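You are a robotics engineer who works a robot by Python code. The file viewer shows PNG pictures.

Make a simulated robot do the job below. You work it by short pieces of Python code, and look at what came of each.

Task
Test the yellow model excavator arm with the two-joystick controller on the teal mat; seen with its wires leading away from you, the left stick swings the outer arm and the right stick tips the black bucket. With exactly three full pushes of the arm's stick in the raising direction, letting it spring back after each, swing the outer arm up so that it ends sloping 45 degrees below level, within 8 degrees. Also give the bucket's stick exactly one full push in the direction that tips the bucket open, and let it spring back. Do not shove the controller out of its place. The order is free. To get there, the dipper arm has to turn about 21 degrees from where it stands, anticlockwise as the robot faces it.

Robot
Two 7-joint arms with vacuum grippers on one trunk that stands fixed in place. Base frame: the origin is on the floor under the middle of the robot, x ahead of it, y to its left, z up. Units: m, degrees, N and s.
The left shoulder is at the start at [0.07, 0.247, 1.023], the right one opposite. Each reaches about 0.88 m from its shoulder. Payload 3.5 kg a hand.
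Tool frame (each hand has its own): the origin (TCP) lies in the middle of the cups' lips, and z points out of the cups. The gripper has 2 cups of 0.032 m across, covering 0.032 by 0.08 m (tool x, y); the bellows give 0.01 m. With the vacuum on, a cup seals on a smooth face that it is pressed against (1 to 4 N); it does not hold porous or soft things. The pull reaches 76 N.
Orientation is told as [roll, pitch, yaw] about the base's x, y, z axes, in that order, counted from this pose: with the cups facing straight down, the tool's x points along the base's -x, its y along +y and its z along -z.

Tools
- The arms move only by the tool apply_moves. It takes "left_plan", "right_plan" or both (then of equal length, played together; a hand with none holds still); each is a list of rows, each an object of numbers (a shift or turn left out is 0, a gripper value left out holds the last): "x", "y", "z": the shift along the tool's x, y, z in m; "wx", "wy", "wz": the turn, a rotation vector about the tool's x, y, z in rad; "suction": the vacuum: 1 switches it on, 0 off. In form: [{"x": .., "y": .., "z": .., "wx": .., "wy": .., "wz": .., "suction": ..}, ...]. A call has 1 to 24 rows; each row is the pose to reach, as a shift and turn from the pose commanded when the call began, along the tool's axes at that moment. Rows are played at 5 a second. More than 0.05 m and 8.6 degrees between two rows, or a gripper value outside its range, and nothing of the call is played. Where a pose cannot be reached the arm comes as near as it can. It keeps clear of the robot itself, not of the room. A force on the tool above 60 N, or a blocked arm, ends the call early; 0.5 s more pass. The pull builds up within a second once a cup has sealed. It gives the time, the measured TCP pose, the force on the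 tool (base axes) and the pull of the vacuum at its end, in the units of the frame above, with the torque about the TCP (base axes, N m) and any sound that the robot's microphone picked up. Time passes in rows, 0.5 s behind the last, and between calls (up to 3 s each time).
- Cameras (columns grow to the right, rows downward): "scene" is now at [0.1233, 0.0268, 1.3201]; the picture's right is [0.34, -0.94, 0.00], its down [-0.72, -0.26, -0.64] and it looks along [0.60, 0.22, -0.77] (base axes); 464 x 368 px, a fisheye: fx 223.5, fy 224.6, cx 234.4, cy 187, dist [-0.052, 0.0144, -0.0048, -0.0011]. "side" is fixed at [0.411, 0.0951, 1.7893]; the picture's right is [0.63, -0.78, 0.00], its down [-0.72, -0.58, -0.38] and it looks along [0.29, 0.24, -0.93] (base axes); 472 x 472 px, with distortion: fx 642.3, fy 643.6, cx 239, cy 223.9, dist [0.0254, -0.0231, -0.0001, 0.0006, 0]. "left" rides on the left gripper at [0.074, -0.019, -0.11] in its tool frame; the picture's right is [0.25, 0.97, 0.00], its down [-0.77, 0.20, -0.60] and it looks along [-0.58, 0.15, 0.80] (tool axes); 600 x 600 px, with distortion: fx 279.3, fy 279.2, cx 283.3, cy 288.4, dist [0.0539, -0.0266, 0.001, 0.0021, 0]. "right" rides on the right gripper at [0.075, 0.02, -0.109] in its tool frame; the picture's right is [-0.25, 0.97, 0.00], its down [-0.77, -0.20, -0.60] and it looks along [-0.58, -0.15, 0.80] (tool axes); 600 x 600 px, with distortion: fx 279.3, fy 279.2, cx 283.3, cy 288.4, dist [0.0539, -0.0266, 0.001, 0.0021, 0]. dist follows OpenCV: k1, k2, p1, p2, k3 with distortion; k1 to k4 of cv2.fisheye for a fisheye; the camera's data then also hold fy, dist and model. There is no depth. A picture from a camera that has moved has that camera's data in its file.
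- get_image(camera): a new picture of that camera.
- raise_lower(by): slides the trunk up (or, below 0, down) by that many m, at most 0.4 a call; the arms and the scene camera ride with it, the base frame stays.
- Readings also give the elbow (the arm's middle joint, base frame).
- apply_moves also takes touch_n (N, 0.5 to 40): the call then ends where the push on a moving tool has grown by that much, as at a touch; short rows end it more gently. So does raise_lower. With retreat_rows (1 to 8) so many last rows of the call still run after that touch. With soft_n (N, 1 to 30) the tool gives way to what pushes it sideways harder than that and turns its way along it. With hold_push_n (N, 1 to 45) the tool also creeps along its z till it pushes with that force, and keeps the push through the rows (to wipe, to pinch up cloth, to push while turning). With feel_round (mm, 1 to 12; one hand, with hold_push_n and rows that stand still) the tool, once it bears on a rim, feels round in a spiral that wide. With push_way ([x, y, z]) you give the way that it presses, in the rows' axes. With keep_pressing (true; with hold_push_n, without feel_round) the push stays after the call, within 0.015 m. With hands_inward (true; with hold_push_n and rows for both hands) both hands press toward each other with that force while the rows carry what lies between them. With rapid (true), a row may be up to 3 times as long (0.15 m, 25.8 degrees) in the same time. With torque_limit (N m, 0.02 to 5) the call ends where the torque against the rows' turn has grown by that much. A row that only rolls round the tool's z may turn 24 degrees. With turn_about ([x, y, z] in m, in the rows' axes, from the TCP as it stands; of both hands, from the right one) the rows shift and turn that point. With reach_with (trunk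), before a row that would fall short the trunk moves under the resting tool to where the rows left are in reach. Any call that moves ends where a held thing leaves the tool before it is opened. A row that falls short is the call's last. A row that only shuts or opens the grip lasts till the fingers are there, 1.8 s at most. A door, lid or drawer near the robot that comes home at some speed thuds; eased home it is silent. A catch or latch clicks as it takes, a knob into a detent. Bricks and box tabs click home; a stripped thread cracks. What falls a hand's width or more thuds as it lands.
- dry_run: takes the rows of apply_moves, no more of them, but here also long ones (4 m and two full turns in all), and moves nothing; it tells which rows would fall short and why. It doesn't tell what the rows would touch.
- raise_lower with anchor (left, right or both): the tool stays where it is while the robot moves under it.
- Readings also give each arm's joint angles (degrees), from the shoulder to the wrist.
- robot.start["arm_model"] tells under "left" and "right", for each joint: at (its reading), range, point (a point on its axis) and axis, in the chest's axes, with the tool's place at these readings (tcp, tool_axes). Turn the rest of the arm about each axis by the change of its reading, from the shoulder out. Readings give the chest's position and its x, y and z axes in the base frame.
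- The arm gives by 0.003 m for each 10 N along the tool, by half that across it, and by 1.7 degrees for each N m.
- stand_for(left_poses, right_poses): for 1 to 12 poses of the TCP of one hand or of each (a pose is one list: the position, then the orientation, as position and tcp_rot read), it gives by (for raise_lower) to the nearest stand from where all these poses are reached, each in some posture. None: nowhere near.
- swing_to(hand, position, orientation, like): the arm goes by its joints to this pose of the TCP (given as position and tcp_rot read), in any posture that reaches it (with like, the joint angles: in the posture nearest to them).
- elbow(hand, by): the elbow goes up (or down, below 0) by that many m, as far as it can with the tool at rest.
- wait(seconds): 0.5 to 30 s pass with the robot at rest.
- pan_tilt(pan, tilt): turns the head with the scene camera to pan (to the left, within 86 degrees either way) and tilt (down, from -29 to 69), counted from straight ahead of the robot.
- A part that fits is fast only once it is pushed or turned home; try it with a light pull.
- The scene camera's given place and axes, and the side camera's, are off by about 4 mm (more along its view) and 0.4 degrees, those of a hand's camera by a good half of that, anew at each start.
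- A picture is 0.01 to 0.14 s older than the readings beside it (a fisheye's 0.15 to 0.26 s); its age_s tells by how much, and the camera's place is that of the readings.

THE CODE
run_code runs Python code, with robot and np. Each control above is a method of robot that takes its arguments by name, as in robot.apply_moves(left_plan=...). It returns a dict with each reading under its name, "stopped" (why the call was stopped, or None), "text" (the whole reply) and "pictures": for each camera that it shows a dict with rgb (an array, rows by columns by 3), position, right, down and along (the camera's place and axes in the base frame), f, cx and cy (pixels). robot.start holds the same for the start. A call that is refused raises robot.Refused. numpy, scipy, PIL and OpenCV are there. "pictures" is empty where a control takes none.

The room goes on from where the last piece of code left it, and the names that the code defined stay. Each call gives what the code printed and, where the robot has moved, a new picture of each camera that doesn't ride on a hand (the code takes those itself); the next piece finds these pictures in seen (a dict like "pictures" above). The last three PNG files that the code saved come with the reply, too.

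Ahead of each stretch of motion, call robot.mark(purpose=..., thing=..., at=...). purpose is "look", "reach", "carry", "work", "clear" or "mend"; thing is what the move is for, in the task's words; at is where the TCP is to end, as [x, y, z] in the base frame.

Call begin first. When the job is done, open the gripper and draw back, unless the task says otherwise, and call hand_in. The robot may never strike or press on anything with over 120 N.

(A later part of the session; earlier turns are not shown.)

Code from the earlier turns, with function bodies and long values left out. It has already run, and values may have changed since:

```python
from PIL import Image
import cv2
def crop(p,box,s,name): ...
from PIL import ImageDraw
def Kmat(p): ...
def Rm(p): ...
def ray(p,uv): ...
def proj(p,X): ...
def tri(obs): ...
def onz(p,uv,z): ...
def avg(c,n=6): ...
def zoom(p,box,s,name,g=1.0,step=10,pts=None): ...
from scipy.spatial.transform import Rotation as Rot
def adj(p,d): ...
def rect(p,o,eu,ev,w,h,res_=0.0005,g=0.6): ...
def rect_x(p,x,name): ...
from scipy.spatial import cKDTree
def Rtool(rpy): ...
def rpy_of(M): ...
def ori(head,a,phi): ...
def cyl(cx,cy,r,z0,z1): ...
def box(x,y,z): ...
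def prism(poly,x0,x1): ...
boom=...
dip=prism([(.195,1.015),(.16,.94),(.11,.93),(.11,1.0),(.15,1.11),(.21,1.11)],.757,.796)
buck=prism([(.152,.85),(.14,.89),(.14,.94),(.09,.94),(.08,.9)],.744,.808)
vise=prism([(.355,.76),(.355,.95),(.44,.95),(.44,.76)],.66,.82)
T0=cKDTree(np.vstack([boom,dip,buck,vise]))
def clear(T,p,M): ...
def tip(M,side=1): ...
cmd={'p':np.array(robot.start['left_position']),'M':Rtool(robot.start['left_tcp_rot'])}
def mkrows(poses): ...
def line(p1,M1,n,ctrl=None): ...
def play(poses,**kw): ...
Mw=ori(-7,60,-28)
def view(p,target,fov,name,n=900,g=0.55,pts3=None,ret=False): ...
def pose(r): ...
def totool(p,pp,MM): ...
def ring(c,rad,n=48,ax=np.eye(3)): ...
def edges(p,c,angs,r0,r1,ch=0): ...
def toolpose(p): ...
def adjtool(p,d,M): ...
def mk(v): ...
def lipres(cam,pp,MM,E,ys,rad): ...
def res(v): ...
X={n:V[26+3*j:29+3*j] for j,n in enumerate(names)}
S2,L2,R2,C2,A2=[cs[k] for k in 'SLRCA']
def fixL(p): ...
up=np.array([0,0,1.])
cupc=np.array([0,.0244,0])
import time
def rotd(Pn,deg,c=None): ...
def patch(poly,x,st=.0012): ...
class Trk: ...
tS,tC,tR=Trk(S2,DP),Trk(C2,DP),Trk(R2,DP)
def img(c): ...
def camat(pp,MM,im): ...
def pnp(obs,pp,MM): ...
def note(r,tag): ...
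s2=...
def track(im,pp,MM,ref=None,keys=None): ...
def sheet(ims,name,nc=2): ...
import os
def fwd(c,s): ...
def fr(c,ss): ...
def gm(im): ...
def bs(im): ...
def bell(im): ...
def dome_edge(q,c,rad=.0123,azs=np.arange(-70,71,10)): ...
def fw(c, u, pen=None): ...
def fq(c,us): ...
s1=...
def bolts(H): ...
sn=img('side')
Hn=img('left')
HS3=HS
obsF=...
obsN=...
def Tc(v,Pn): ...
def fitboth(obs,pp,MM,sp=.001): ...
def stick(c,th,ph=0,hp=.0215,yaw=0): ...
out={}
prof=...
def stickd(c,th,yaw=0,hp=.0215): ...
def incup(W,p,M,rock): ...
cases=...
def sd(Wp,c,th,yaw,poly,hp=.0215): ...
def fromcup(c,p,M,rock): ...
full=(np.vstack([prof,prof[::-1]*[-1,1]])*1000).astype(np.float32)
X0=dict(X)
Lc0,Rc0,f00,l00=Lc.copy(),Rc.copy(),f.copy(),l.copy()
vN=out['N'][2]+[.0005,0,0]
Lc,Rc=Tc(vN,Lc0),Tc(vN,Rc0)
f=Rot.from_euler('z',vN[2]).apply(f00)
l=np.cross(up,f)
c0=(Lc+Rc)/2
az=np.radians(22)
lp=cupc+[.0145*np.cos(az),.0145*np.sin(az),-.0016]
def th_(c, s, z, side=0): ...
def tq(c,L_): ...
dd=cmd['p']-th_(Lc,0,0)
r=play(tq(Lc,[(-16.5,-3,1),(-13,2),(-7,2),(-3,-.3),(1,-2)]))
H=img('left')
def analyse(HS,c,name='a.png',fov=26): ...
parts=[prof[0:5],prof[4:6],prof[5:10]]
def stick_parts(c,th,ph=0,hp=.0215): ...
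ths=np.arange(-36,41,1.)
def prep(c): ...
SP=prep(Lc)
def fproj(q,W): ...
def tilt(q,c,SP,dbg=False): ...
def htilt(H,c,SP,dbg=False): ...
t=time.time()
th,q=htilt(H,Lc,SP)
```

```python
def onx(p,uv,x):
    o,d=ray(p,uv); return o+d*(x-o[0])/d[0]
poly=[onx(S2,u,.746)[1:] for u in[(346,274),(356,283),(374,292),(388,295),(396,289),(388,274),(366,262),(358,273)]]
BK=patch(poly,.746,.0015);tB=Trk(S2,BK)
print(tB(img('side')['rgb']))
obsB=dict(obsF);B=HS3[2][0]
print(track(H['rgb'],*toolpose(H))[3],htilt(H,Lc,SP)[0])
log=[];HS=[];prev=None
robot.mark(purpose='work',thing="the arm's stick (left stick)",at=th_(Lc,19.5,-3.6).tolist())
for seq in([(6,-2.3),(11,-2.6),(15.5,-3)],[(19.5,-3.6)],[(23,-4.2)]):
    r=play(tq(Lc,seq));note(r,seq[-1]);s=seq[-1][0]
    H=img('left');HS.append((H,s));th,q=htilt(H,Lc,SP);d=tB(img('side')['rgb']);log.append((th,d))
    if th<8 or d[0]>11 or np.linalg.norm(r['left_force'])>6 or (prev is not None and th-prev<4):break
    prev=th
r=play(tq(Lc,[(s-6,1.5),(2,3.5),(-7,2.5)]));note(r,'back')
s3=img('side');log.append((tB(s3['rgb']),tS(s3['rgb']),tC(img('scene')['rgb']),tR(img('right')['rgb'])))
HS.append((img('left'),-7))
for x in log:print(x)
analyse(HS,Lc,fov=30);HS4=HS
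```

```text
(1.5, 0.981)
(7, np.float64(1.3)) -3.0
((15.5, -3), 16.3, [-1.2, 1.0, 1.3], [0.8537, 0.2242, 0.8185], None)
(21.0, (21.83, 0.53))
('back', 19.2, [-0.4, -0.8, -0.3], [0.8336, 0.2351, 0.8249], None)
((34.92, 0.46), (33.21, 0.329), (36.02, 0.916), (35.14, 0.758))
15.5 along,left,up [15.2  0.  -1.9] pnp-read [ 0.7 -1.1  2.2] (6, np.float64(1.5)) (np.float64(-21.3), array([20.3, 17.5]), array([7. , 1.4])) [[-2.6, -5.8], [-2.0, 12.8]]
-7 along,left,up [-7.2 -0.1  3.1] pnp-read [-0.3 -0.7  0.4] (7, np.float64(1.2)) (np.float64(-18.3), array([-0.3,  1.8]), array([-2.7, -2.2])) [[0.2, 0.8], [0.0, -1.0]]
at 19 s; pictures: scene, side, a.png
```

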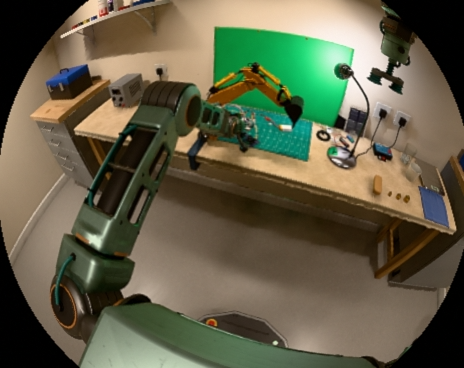

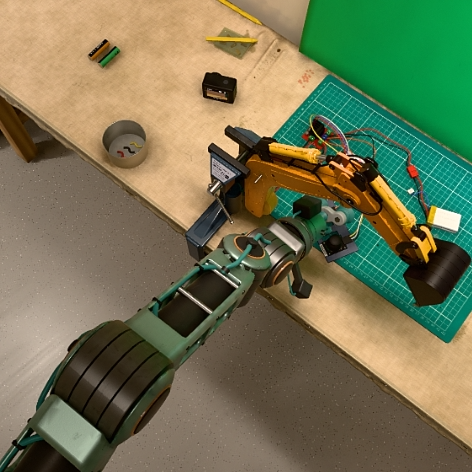

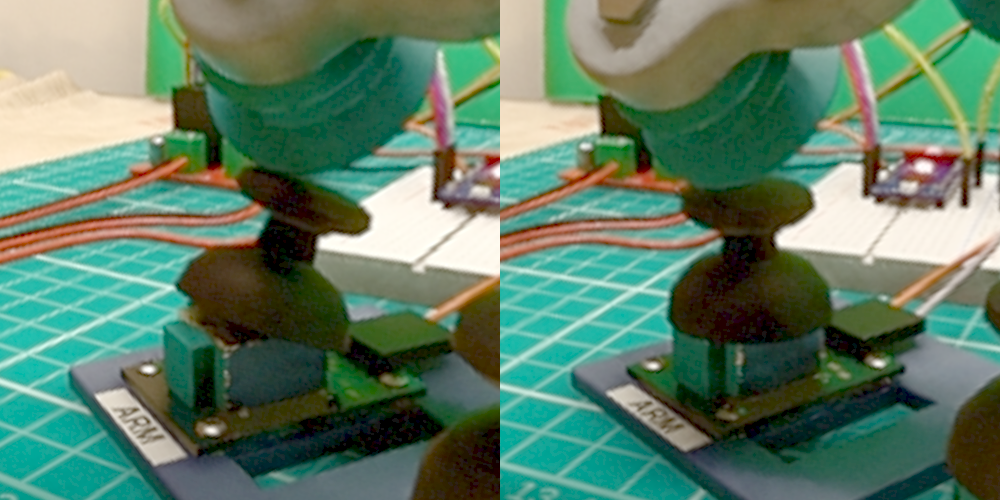

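```python
zoom(HS4[0][0],(220,0,500,290),3.6,'a.png',0.5)
zoom(HS4[1][0],(220,0,500,290),3.6,'b.png',0.5)
def withim(p,im): q=dict(p);q['rgb']=im;return q
def rect_x(p,x,name,pts=None):
    a=rect(p,[x,0.33,1.17],[0,-1,0],[0,0,-1],0.40,0.36,.0004)
    im=Image.fromarray(a);d=ImageDraw.Draw(im)
    if pts is not None:
        for P_ in pts:
            u,v=(0.33-P_[1])/.0004,(1.17-P_[2])/.0004;d.ellipse([u-2,v-2,u+2,v+2],fill='magenta')
    im.save(name)
rect_x(withim(S2,s3['rgb']),.761,'c.png',rotd(np.array([X[k] for k in['pivot','dot','linkpin','rodpin']]),35.5))
```

```text
at 19 s; pictures: a.png, b.png, c.png
```

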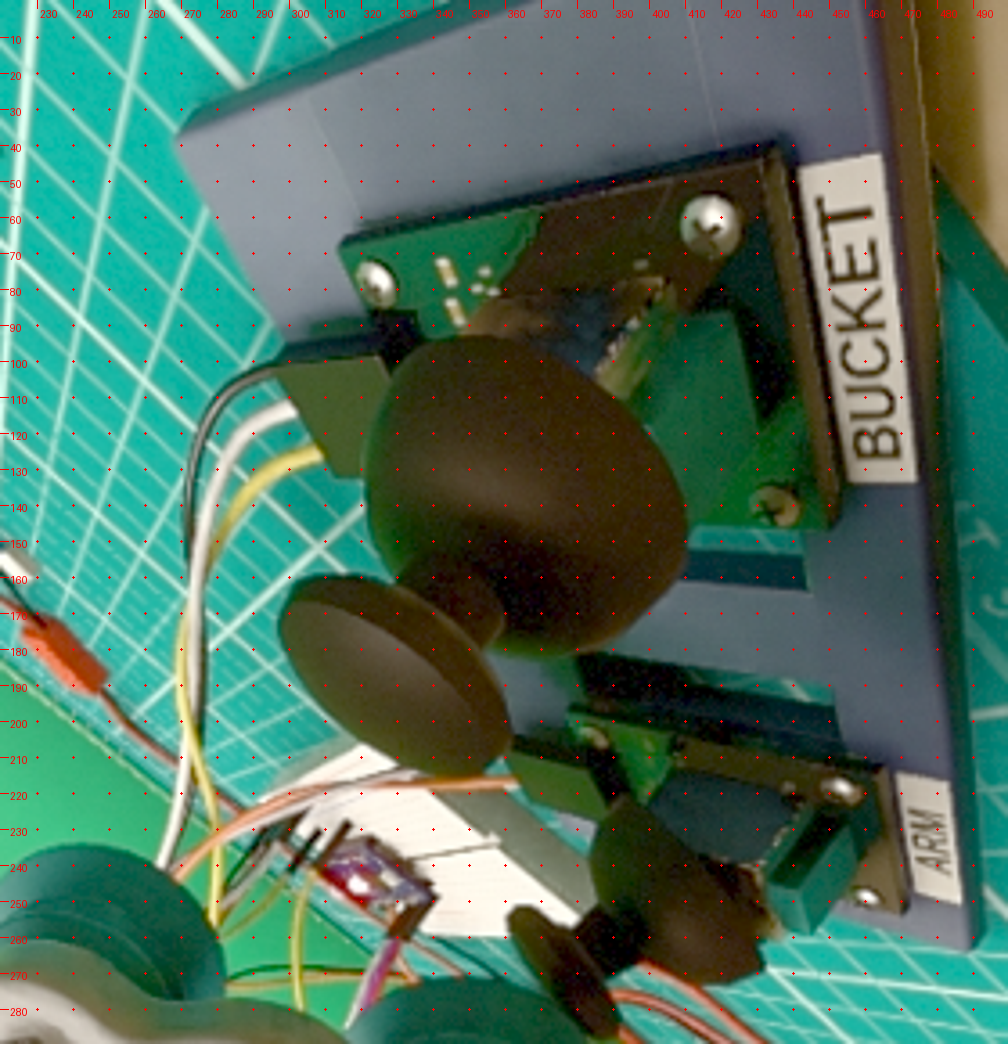

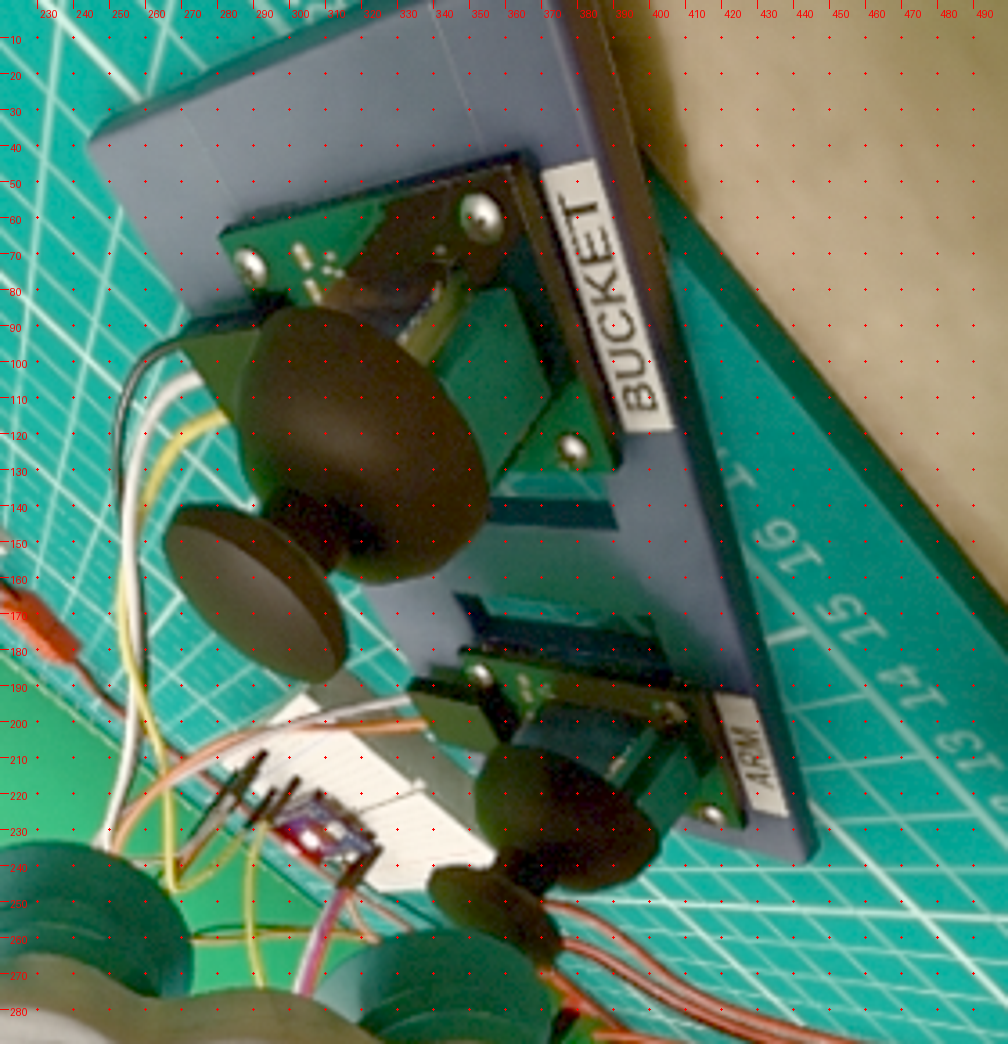

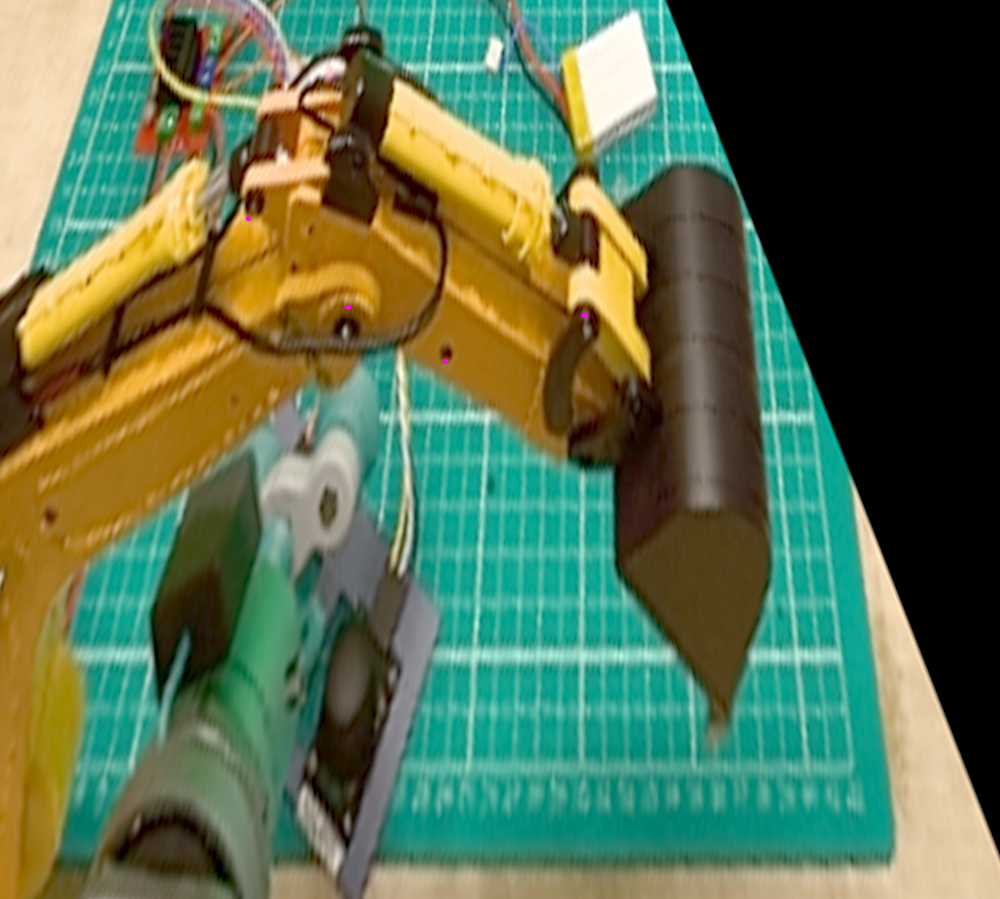

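```python
obsP={'sRfr':(324,78.5),'sRnr':(417,63),'sRnl':(434.5,140.3),'sLfr':(385,204.3),'sLnr':(453,219.2),'sLnl':(459.7,248.5),'plate far right':(268,39),'plate near left':(488.5,263.5),'Rcap':(328.7,188)}
obsQ={'sRfr':(289,74),'sRnr':(353,60),'sRnl':(378.4,124.2),'sLfr':(353.5,187),'sLnr':(406.3,197.3),'sLnl':(417,225.6),'plate far right':(244,39.8),'plate near left':(443.3,239.3),'Rcap':(290,165.3)}
from scipy.optimize import minimize
def wmap(q,c,h=60):
    u0,v0=(fproj(q,np.array([c-[0,0,.008]]))[0]-h).astype(int)
    a=cv2.resize(cv2.GaussianBlur(q['rgb'][v0:v0+2*h,u0:u0+2*h].astype(np.float32),(0,0),.5),None,fx=5,fy=5,interpolation=cv2.INTER_LINEAR)
    w=np.clip((65-a[...,1])/25,-1,1);teal=np.clip((a[...,1]-a[...,0]-8)/10,0,1)
    w=np.where(w>0,w*(1-teal),w);w=np.where(a[...,0]>75,-1,w);return w,u0,v0
def fit3(q,c,x0,hp=None):
    w,u0,v0=wmap(q,c)
    def sc(x):
        m=np.zeros(w.shape,np.uint8)
        for W in stick_parts(c,x[0],x[1],hp or x[2]/1000): cv2.fillConvexPoly(m,cv2.convexHull(np.round(((proj(q,W)-[u0,v0]+.5)*5-.5)*16).astype(np.int32)),255,cv2.LINE_AA,shift=4)
        return -(w*m).sum()/255
    x0=np.array(x0,float);s=minimize(sc,x0,method='Nelder-Mead',options=dict(initial_simplex=np.vstack([x0,x0+3*np.eye(len(x0))])));return s.x.round(1),round(s.fun)
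res4=[]
for H,ob,t in[(HS4[0][0],obsP,23),(HS4[1][0],obsQ,0)]:
    p,M,v,e=fitboth(ob,*toolpose(H));print(v[:2]*1000,np.degrees(v[2]),e)
    p,M,e=pnp(ob,*toolpose(H));q=camat(p,M,H['rgb']);res4.append((p,M,q));dd=p-th_(Lc,0,0)
    print((np.array([dd@f,dd@l,dd[2]])*1000).round(1),e,fit3(q,Lc,[t,0,21.5]),[fit3(q,Lc,[t,0],hp) for hp in(.020,.0215,.023)])
q=res4[0][2];x=fit3(q,Lc,[23,0,21.5])[0]
sheet([view(q,Lc-[0,0,.01]+.004*f,24,None,n=520,g=0.4,pts3=np.vstack(stick_parts(Lc,*a)))['im'] for a in[(x[0],x[1],x[2]/1000),(20,0),(23,0),(26,0)]],'a.png')
view(q,Lc-[0,0,.01]+.004*f,24,'b.png',g=.4);
```

```text
[-0.4160021   1.22379046] 0.1085091246628779 2.8255934016855075
[14.9 -0.3 -1.9] 2.786622886068975 (array([-10.1, -23.5,  54.9]), -88354) [(array([-23.4, -82.1]), -75979), (array([-14. , -79.6]), -74723), (array([-20.1, -52.2]), -76016)]
[0.34712084 0.78257743] 0.15266131696741142 1.2824893145449323
[-7.2 -0.2  3.2] 1.3506888402058947 (array([-10.2, -14. ,  96.1]), -80542) [(array([-26.1, -41.6]), -54081), (array([-55.9, -70.4]), -66512), (array([-54.3, -65.6]), -64056)]
at 19 s; pictures: a.png, b.png
```

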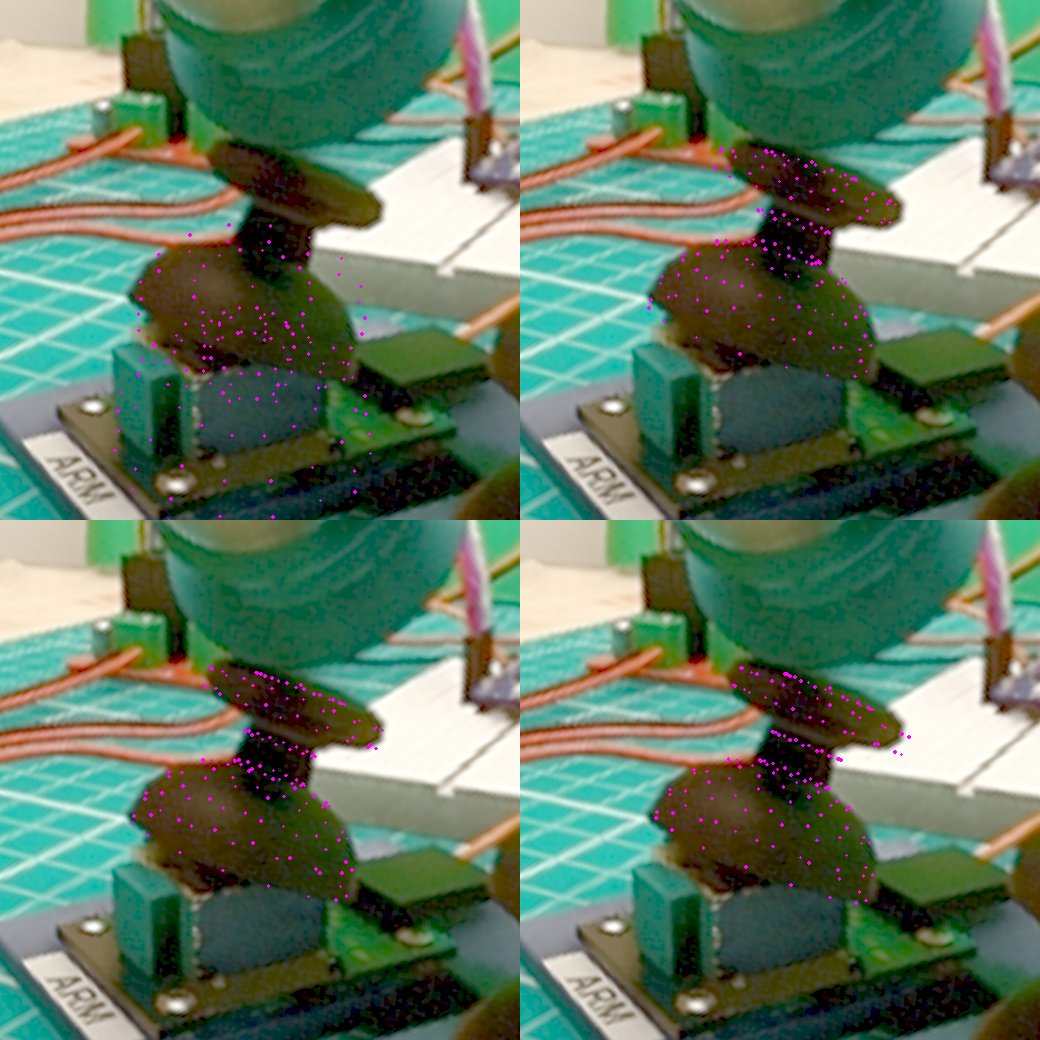

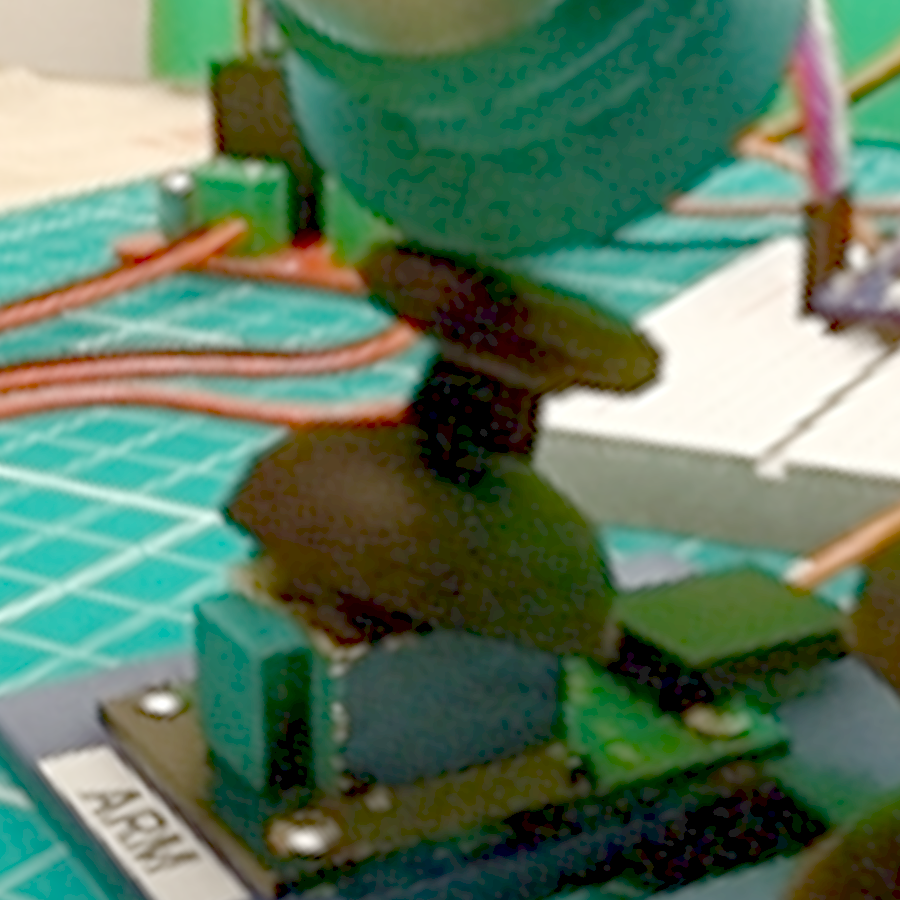

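```python
print(r['pictures'].keys())
class Trk2(Trk):
    def __init__(s,p,Pn,c,an):
        s.an=an;s.uv=np.array([proj(p,rotd(Pn,a,c)) for a in an]).astype(np.float32)
        s.ref=s.samp(p['rgb'],proj(p,Pn).astype(np.float32)[None])[0]
    def __call__(s,im):
        c=s.samp(im,s.uv)@s.ref;i=c.argmax();return round(float(s.an[i]),2),round(float(c[i]),3)
s36=img('side');c36=img('scene');r36=img('right')
bp=np.array([0,.096,.99]);BK36=rotd(BK,35.5)
tK=Trk2(withim(S2,s36['rgb']),BK36,bp,np.arange(-30,70,.25));print(tK(img('side')['rgb']))
obsB=dict(obsQ);B=HS4[1][0]
T36=cKDTree(np.vstack([boom,rotd(dip,35),rotd(buck,35),vise]));print(clear(T36,th_(Rc,20,-4),Mw),clear(T36,th_(Rc,-7,8),Mw))
log=[];HS=[]
robot.mark(purpose='reach',thing="the bucket's stick (right stick)",at=th_(Rc,4,-2).tolist())
r=play(tq(Rc,[(-7,6,50),(-7,8,34),(-7,8,16),(-6,5.5,4),(-4,2.3,0),(0,-.3),(4,-2)]));note(r,'touch')
HS.append((img('left'),4));b=bolts(HS[0][0]);print(b,r['left_position'],cmd['p'])
if b[1][1]-b[0][1]>7:
    robot.mark(purpose='work',thing="the bucket's stick (right stick)",at=th_(Rc,20,-4.6).tolist())
    r=play(tq(Rc,[(7.5,-2.3),(11,-2.7)]));note(r,11)
    d=tK(img('side')['rgb']);log.append(d)
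    if abs(d[0])<.5:
        HS.append((img('left'),11))
        r=play(tq(Rc,[(13,-3.1)]));note(r,13);d=tK(img('side')['rgb']);log.append(d)
    if d[0]>=.5:
        r=play(tq(Rc,[(16.5,-3.9),(20.5,-4.8)]));note(r,20.5);HS.append((img('left'),20.5))
        r=play(tq(Rc,[(14,1.5),(6,5)]));note(r,'release')
    else:
        HS.append((img('left'),12))
        r=play(tq(Rc,[(7,-2.2),(3,-1.8)]));note(r,'neutral')
    HS.append((img('left'),0))
s5=img('side');log.append(tK(s5['rgb']))
for x in log:print(x)
HS5=HS
sheet([view(fixL(H),Rc-[0,0,.008],30,None,n=500,g=.45)['im'] for H,s in HS],'a.png')
print([bolts(H) for H,s in HS])
```

```text
dict_keys([])
(0.0, 1.0)
{'cups': 98, 'body': 81, 'cam': 116, 'wrist': 80} {'cups': 84, 'body': 66, 'cam': 128, 'wrist': 78}
[[-1.6, -5.8], [-1.2, 6.0]] [0.8179, 0.1797, 0.8184] [0.8168488  0.17837935 0.8200787 ]
('touch', 20.9, [-0.7, -0.5, 1.2], [0.8179, 0.1797, 0.8184], None)
(11, 21.6, [0.3, 0.6, 1.8], [0.8225, 0.1749, 0.819], None)
(0.5, 0.996)
(20.5, 23.4, [0.2, 0.1, 0.8], [0.8316, 0.1714, 0.8175], None)
('release', 24.1, [0.2, -0.7, -0.4], [0.8181, 0.1781, 0.827], None)
(3.5, 0.948)
[[[-1.6, -5.8], [-1.2, 6.0]], [[-1.4, -9.0], [-1.6, 6.6]], [[0.6, 3.4], [0.0, -1.6]]]
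at 24 s; pictures: scene, side, a.png
```

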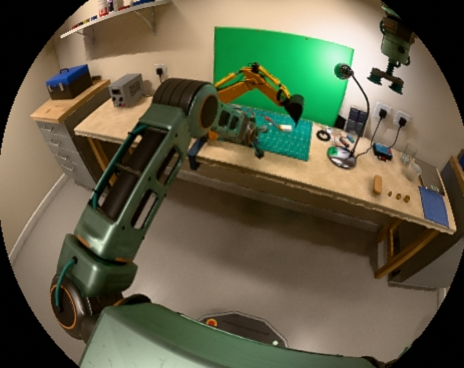

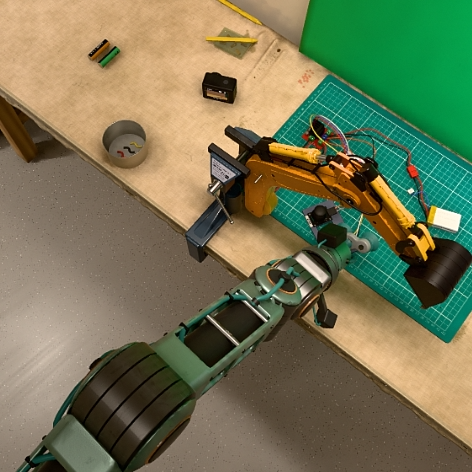

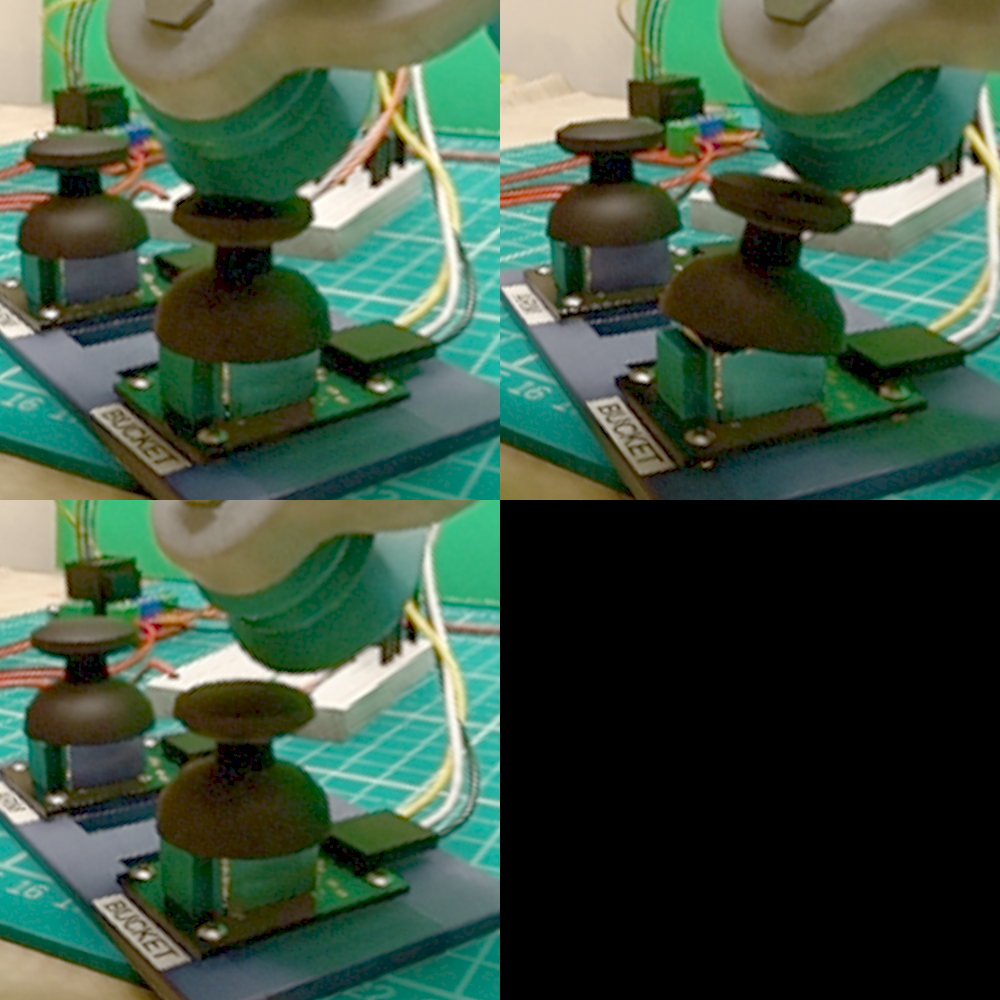

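```python
zoom(HS5[1][0],(290,130,580,400),3.6,'a.png',0.5,pts=proj(fixL(HS5[1][0]),[X[k] for k in X if k[0] in'sLR' or k.startswith('plate')]))
zoom(HS5[2][0],(270,110,560,380),3.6,'b.png',0.5,pts=proj(fixL(HS5[2][0]),[X[k] for k in X if k[0] in'sLR' or k.startswith('plate')]))
zoom(HS5[0][0],(270,130,560,400),3.6,'c.png',0.5)
```

```text
at 24 s; pictures: a.png, b.png, c.png
```

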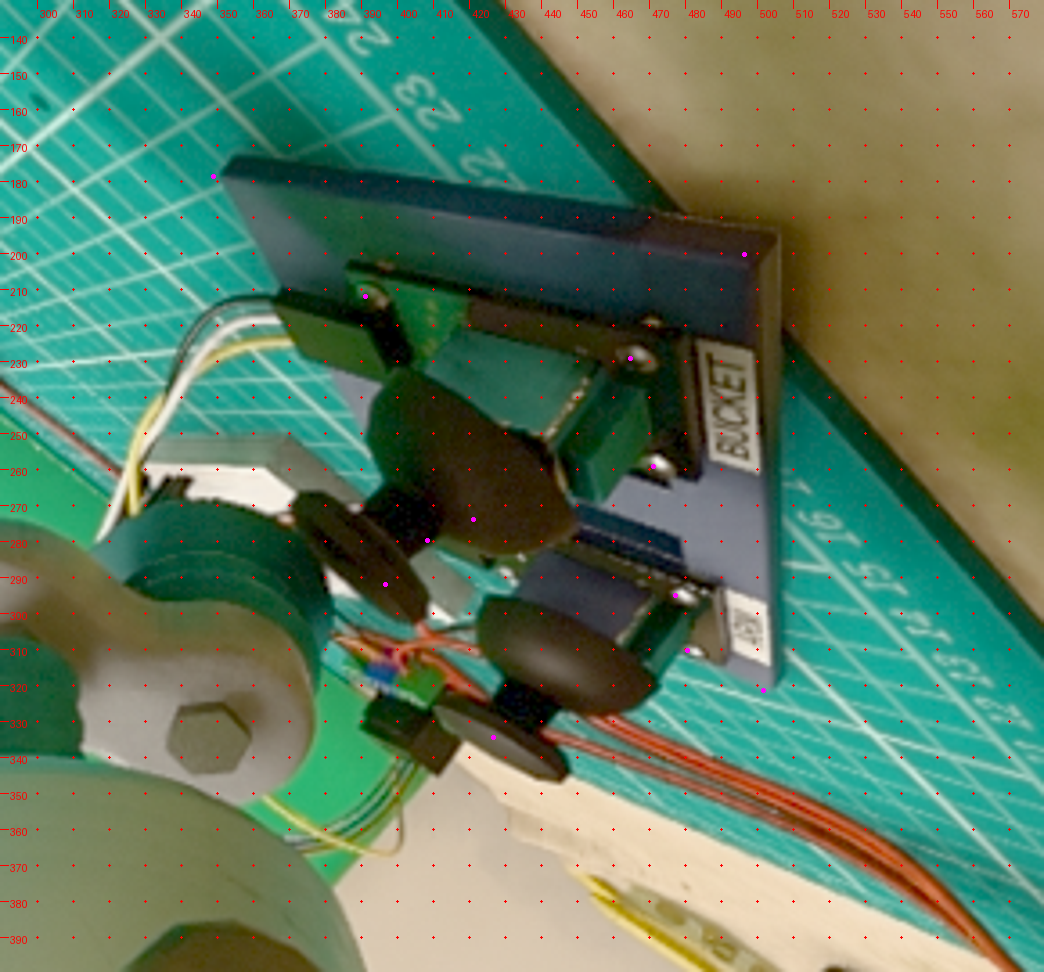

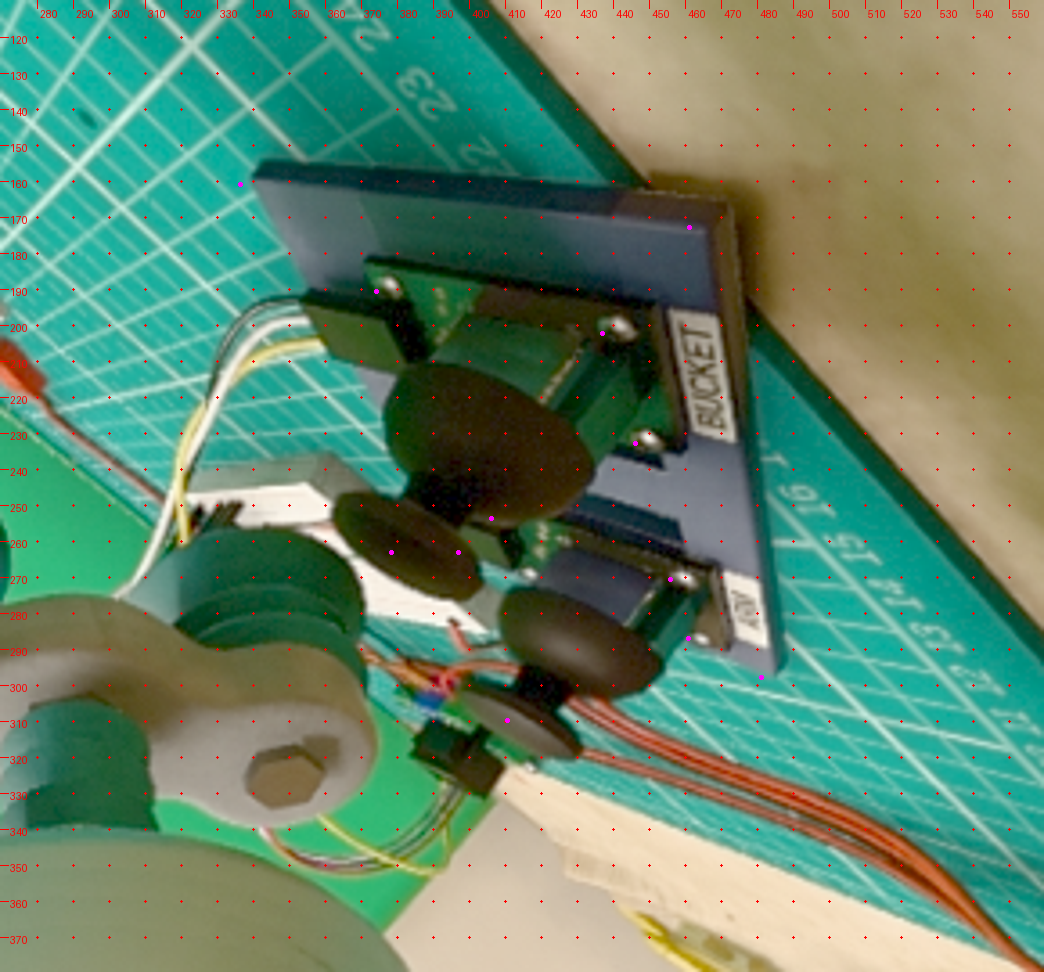

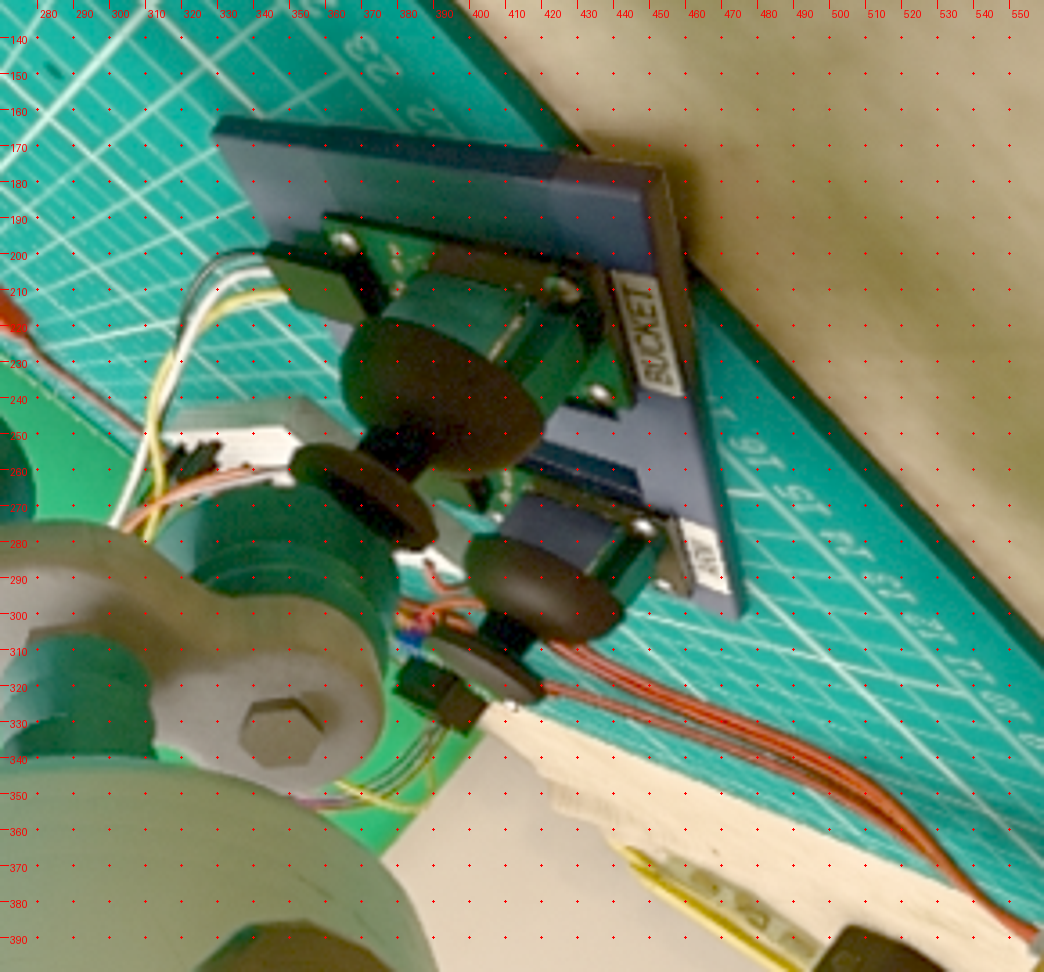

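```python
ob5=[{'sRfr':(365,197),'sRnr':(425.5,210.5),'sRnl':(436,239.5),'sLnr':(448,276),'sLnl':(453.5,292.3),'plate far right':(328,166),'plate near right':(447,183),'plate near left':(474,302),'Lcap':(404.3,314)},
{'sRfr':(393,212),'sRnr':(467,229),'sRnl':(473,259),'sLnr':(480,295),'sLnl':(483,310.3),'plate far right':(350.5,178.5),'plate near right':(498,202),'plate near left':(504,320.5),'Lcap':(429,334.8)},
{'sRfr':(377.5,189.3),'sRnr':(441,201),'sRnl':(449.7,232),'sLnr':(459.7,270.5),'sLnl':(464,287),'plate far right':(339.3,158.5),'plate near right':(465.5,173),'plate near left':(484.5,297),'Lcap':(414,309.5)}]
ims=[]
for (H,s),ob in zip(HS5,ob5):
    p0_,M0_=toolpose(H);p,M,e=pnp(ob,p0_,M0_);q=camat(p,M,H['rgb']);dd=p-th_(Rc,0,0)
    print(s,(np.array([dd@f,dd@l,dd[2]])*1000).round(1),e,((p-p0_)*1000).round(1),np.degrees(fitboth(ob,p0_,M0_)[2][2]))
    for t in([0] if s!=20.5 else[12,15,18]):
        if s!=0: ims.append(view(q,Rc-[0,0,.008]+.003*f,24,None,n=520,g=0.4,pts3=np.vstack(stick_parts(Rc,t)))['im'])
sheet(ims,'a.png')
ims=[]
for p in[s36,s5]:
    zoom(p,(380,210,472,320),5.5,'t.png',0.6);ims.append(Image.open('t.png').copy())
os.remove('t.png');sheet(ims,'b.png');print(tK(img('side')['rgb']))
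```

```text
4 [ 4.4  0.9 -1.6] 1.7595022042317106 [ 0.1 -1.1  1.6] 0.07968071097761964
20.5 [21.1 -0.3 -4.8] 1.5124135152789873 [-0.2 -1.   0.4] 0.24828826215131225
0 [6.9 0.  3.9] 1.7980692540670264 [ 0.8 -0.7  0.8] 0.07581224488535962
(3.5, 0.948)
at 24 s; pictures: a.png, b.png
```

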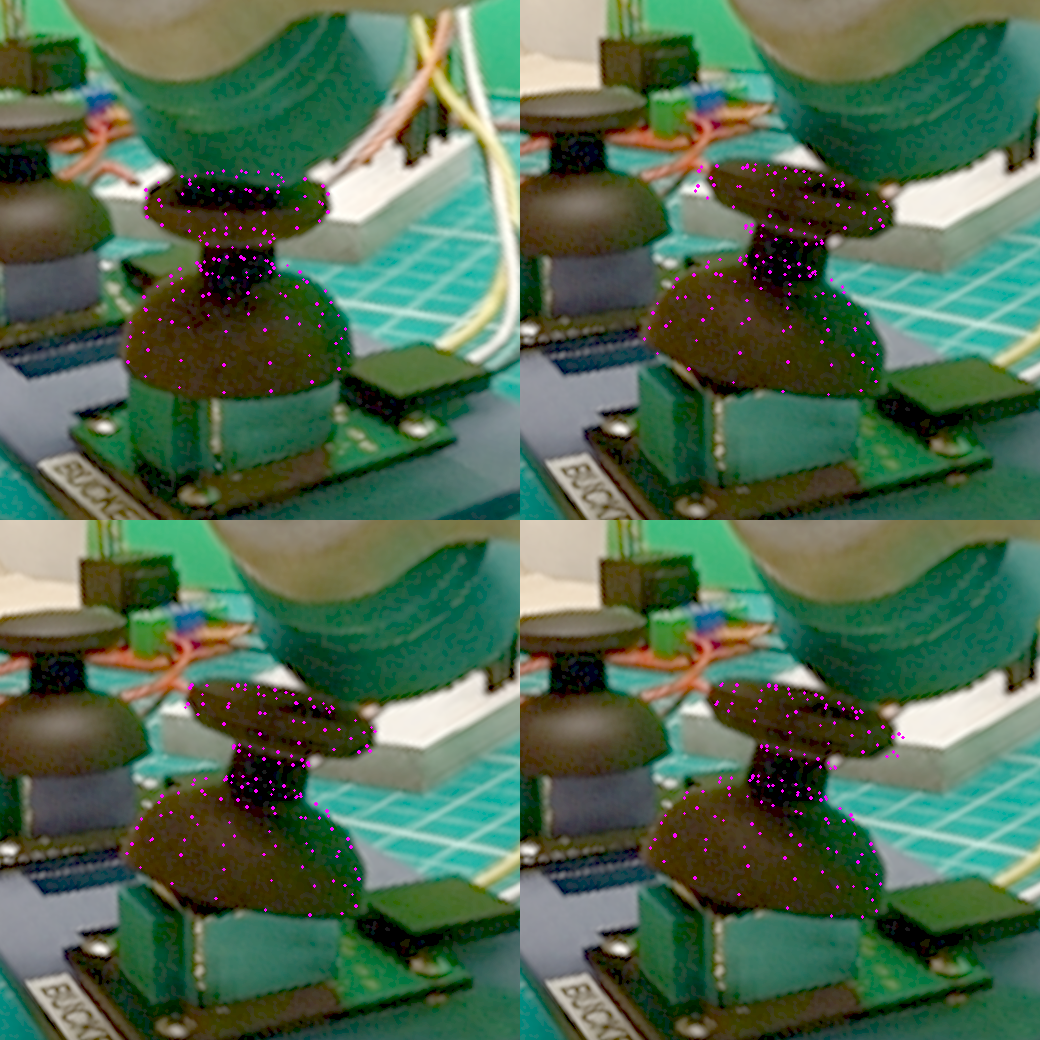

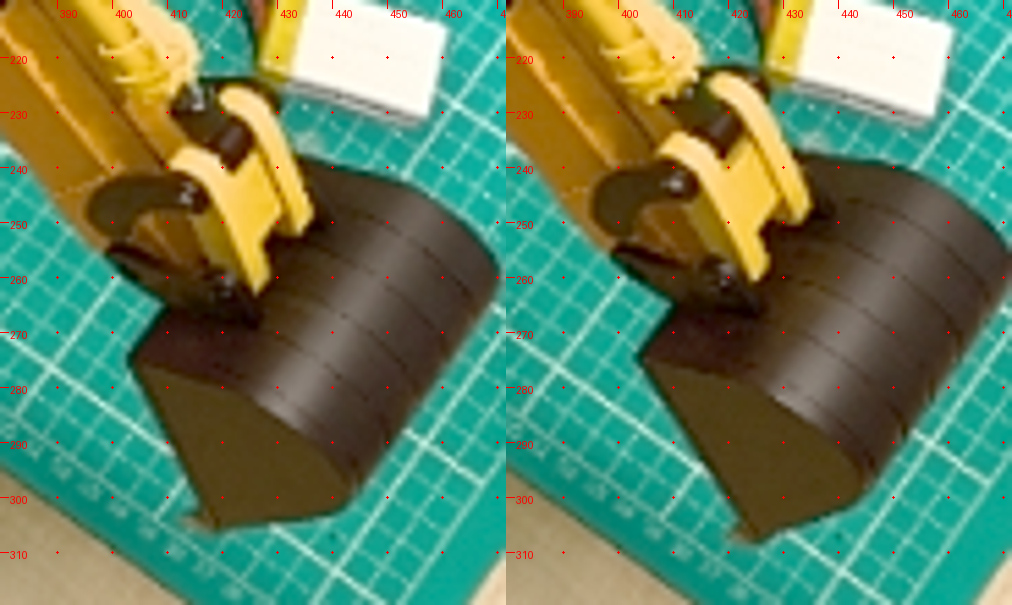

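```python
print('u=7 stage',tB(s1['rgb']),'after',tB(sn['rgb']),'start',tB(s2['rgb']))
r5=img('right');c5=img('scene');s5=img('side')
tgt=rotd(np.array([[.776,.122,1.01]]),35.5)[0]
sheet([view(R2,[.776,.122,1.01],18,None,n=400)['im'],view(withim(R2,r36['rgb']),tgt,18,None,n=400)['im'],view(withim(R2,r5['rgb']),tgt,18,None,n=400)['im'],
view(S2,[.776,.122,1.01],10,None,n=400)['im'],view(withim(S2,s36['rgb']),tgt,10,None,n=400)['im'],view(withim(S2,s5['rgb']),tgt,10,None,n=400)['im'],
view(C2,[.776,.122,1.01],16,None,n=400)['im'],view(withim(C2,c36['rgb']),tgt,16,None,n=400)['im'],view(withim(C2,c5['rgb']),tgt,16,None,n=400)['im']],'a.png',3)
view(withim(R2,r5['rgb']),[.776,.13,1.02],40,'b.png',n=1000)
view(withim(R2,r36['rgb']),[.776,.13,1.02],40,'c.png',n=1000);
```

```text
u=7 stage (0.33, 0.991) after (1.48, 0.982) start (0.01, 0.998)
at 24 s; pictures: a.png, b.png, c.png
```

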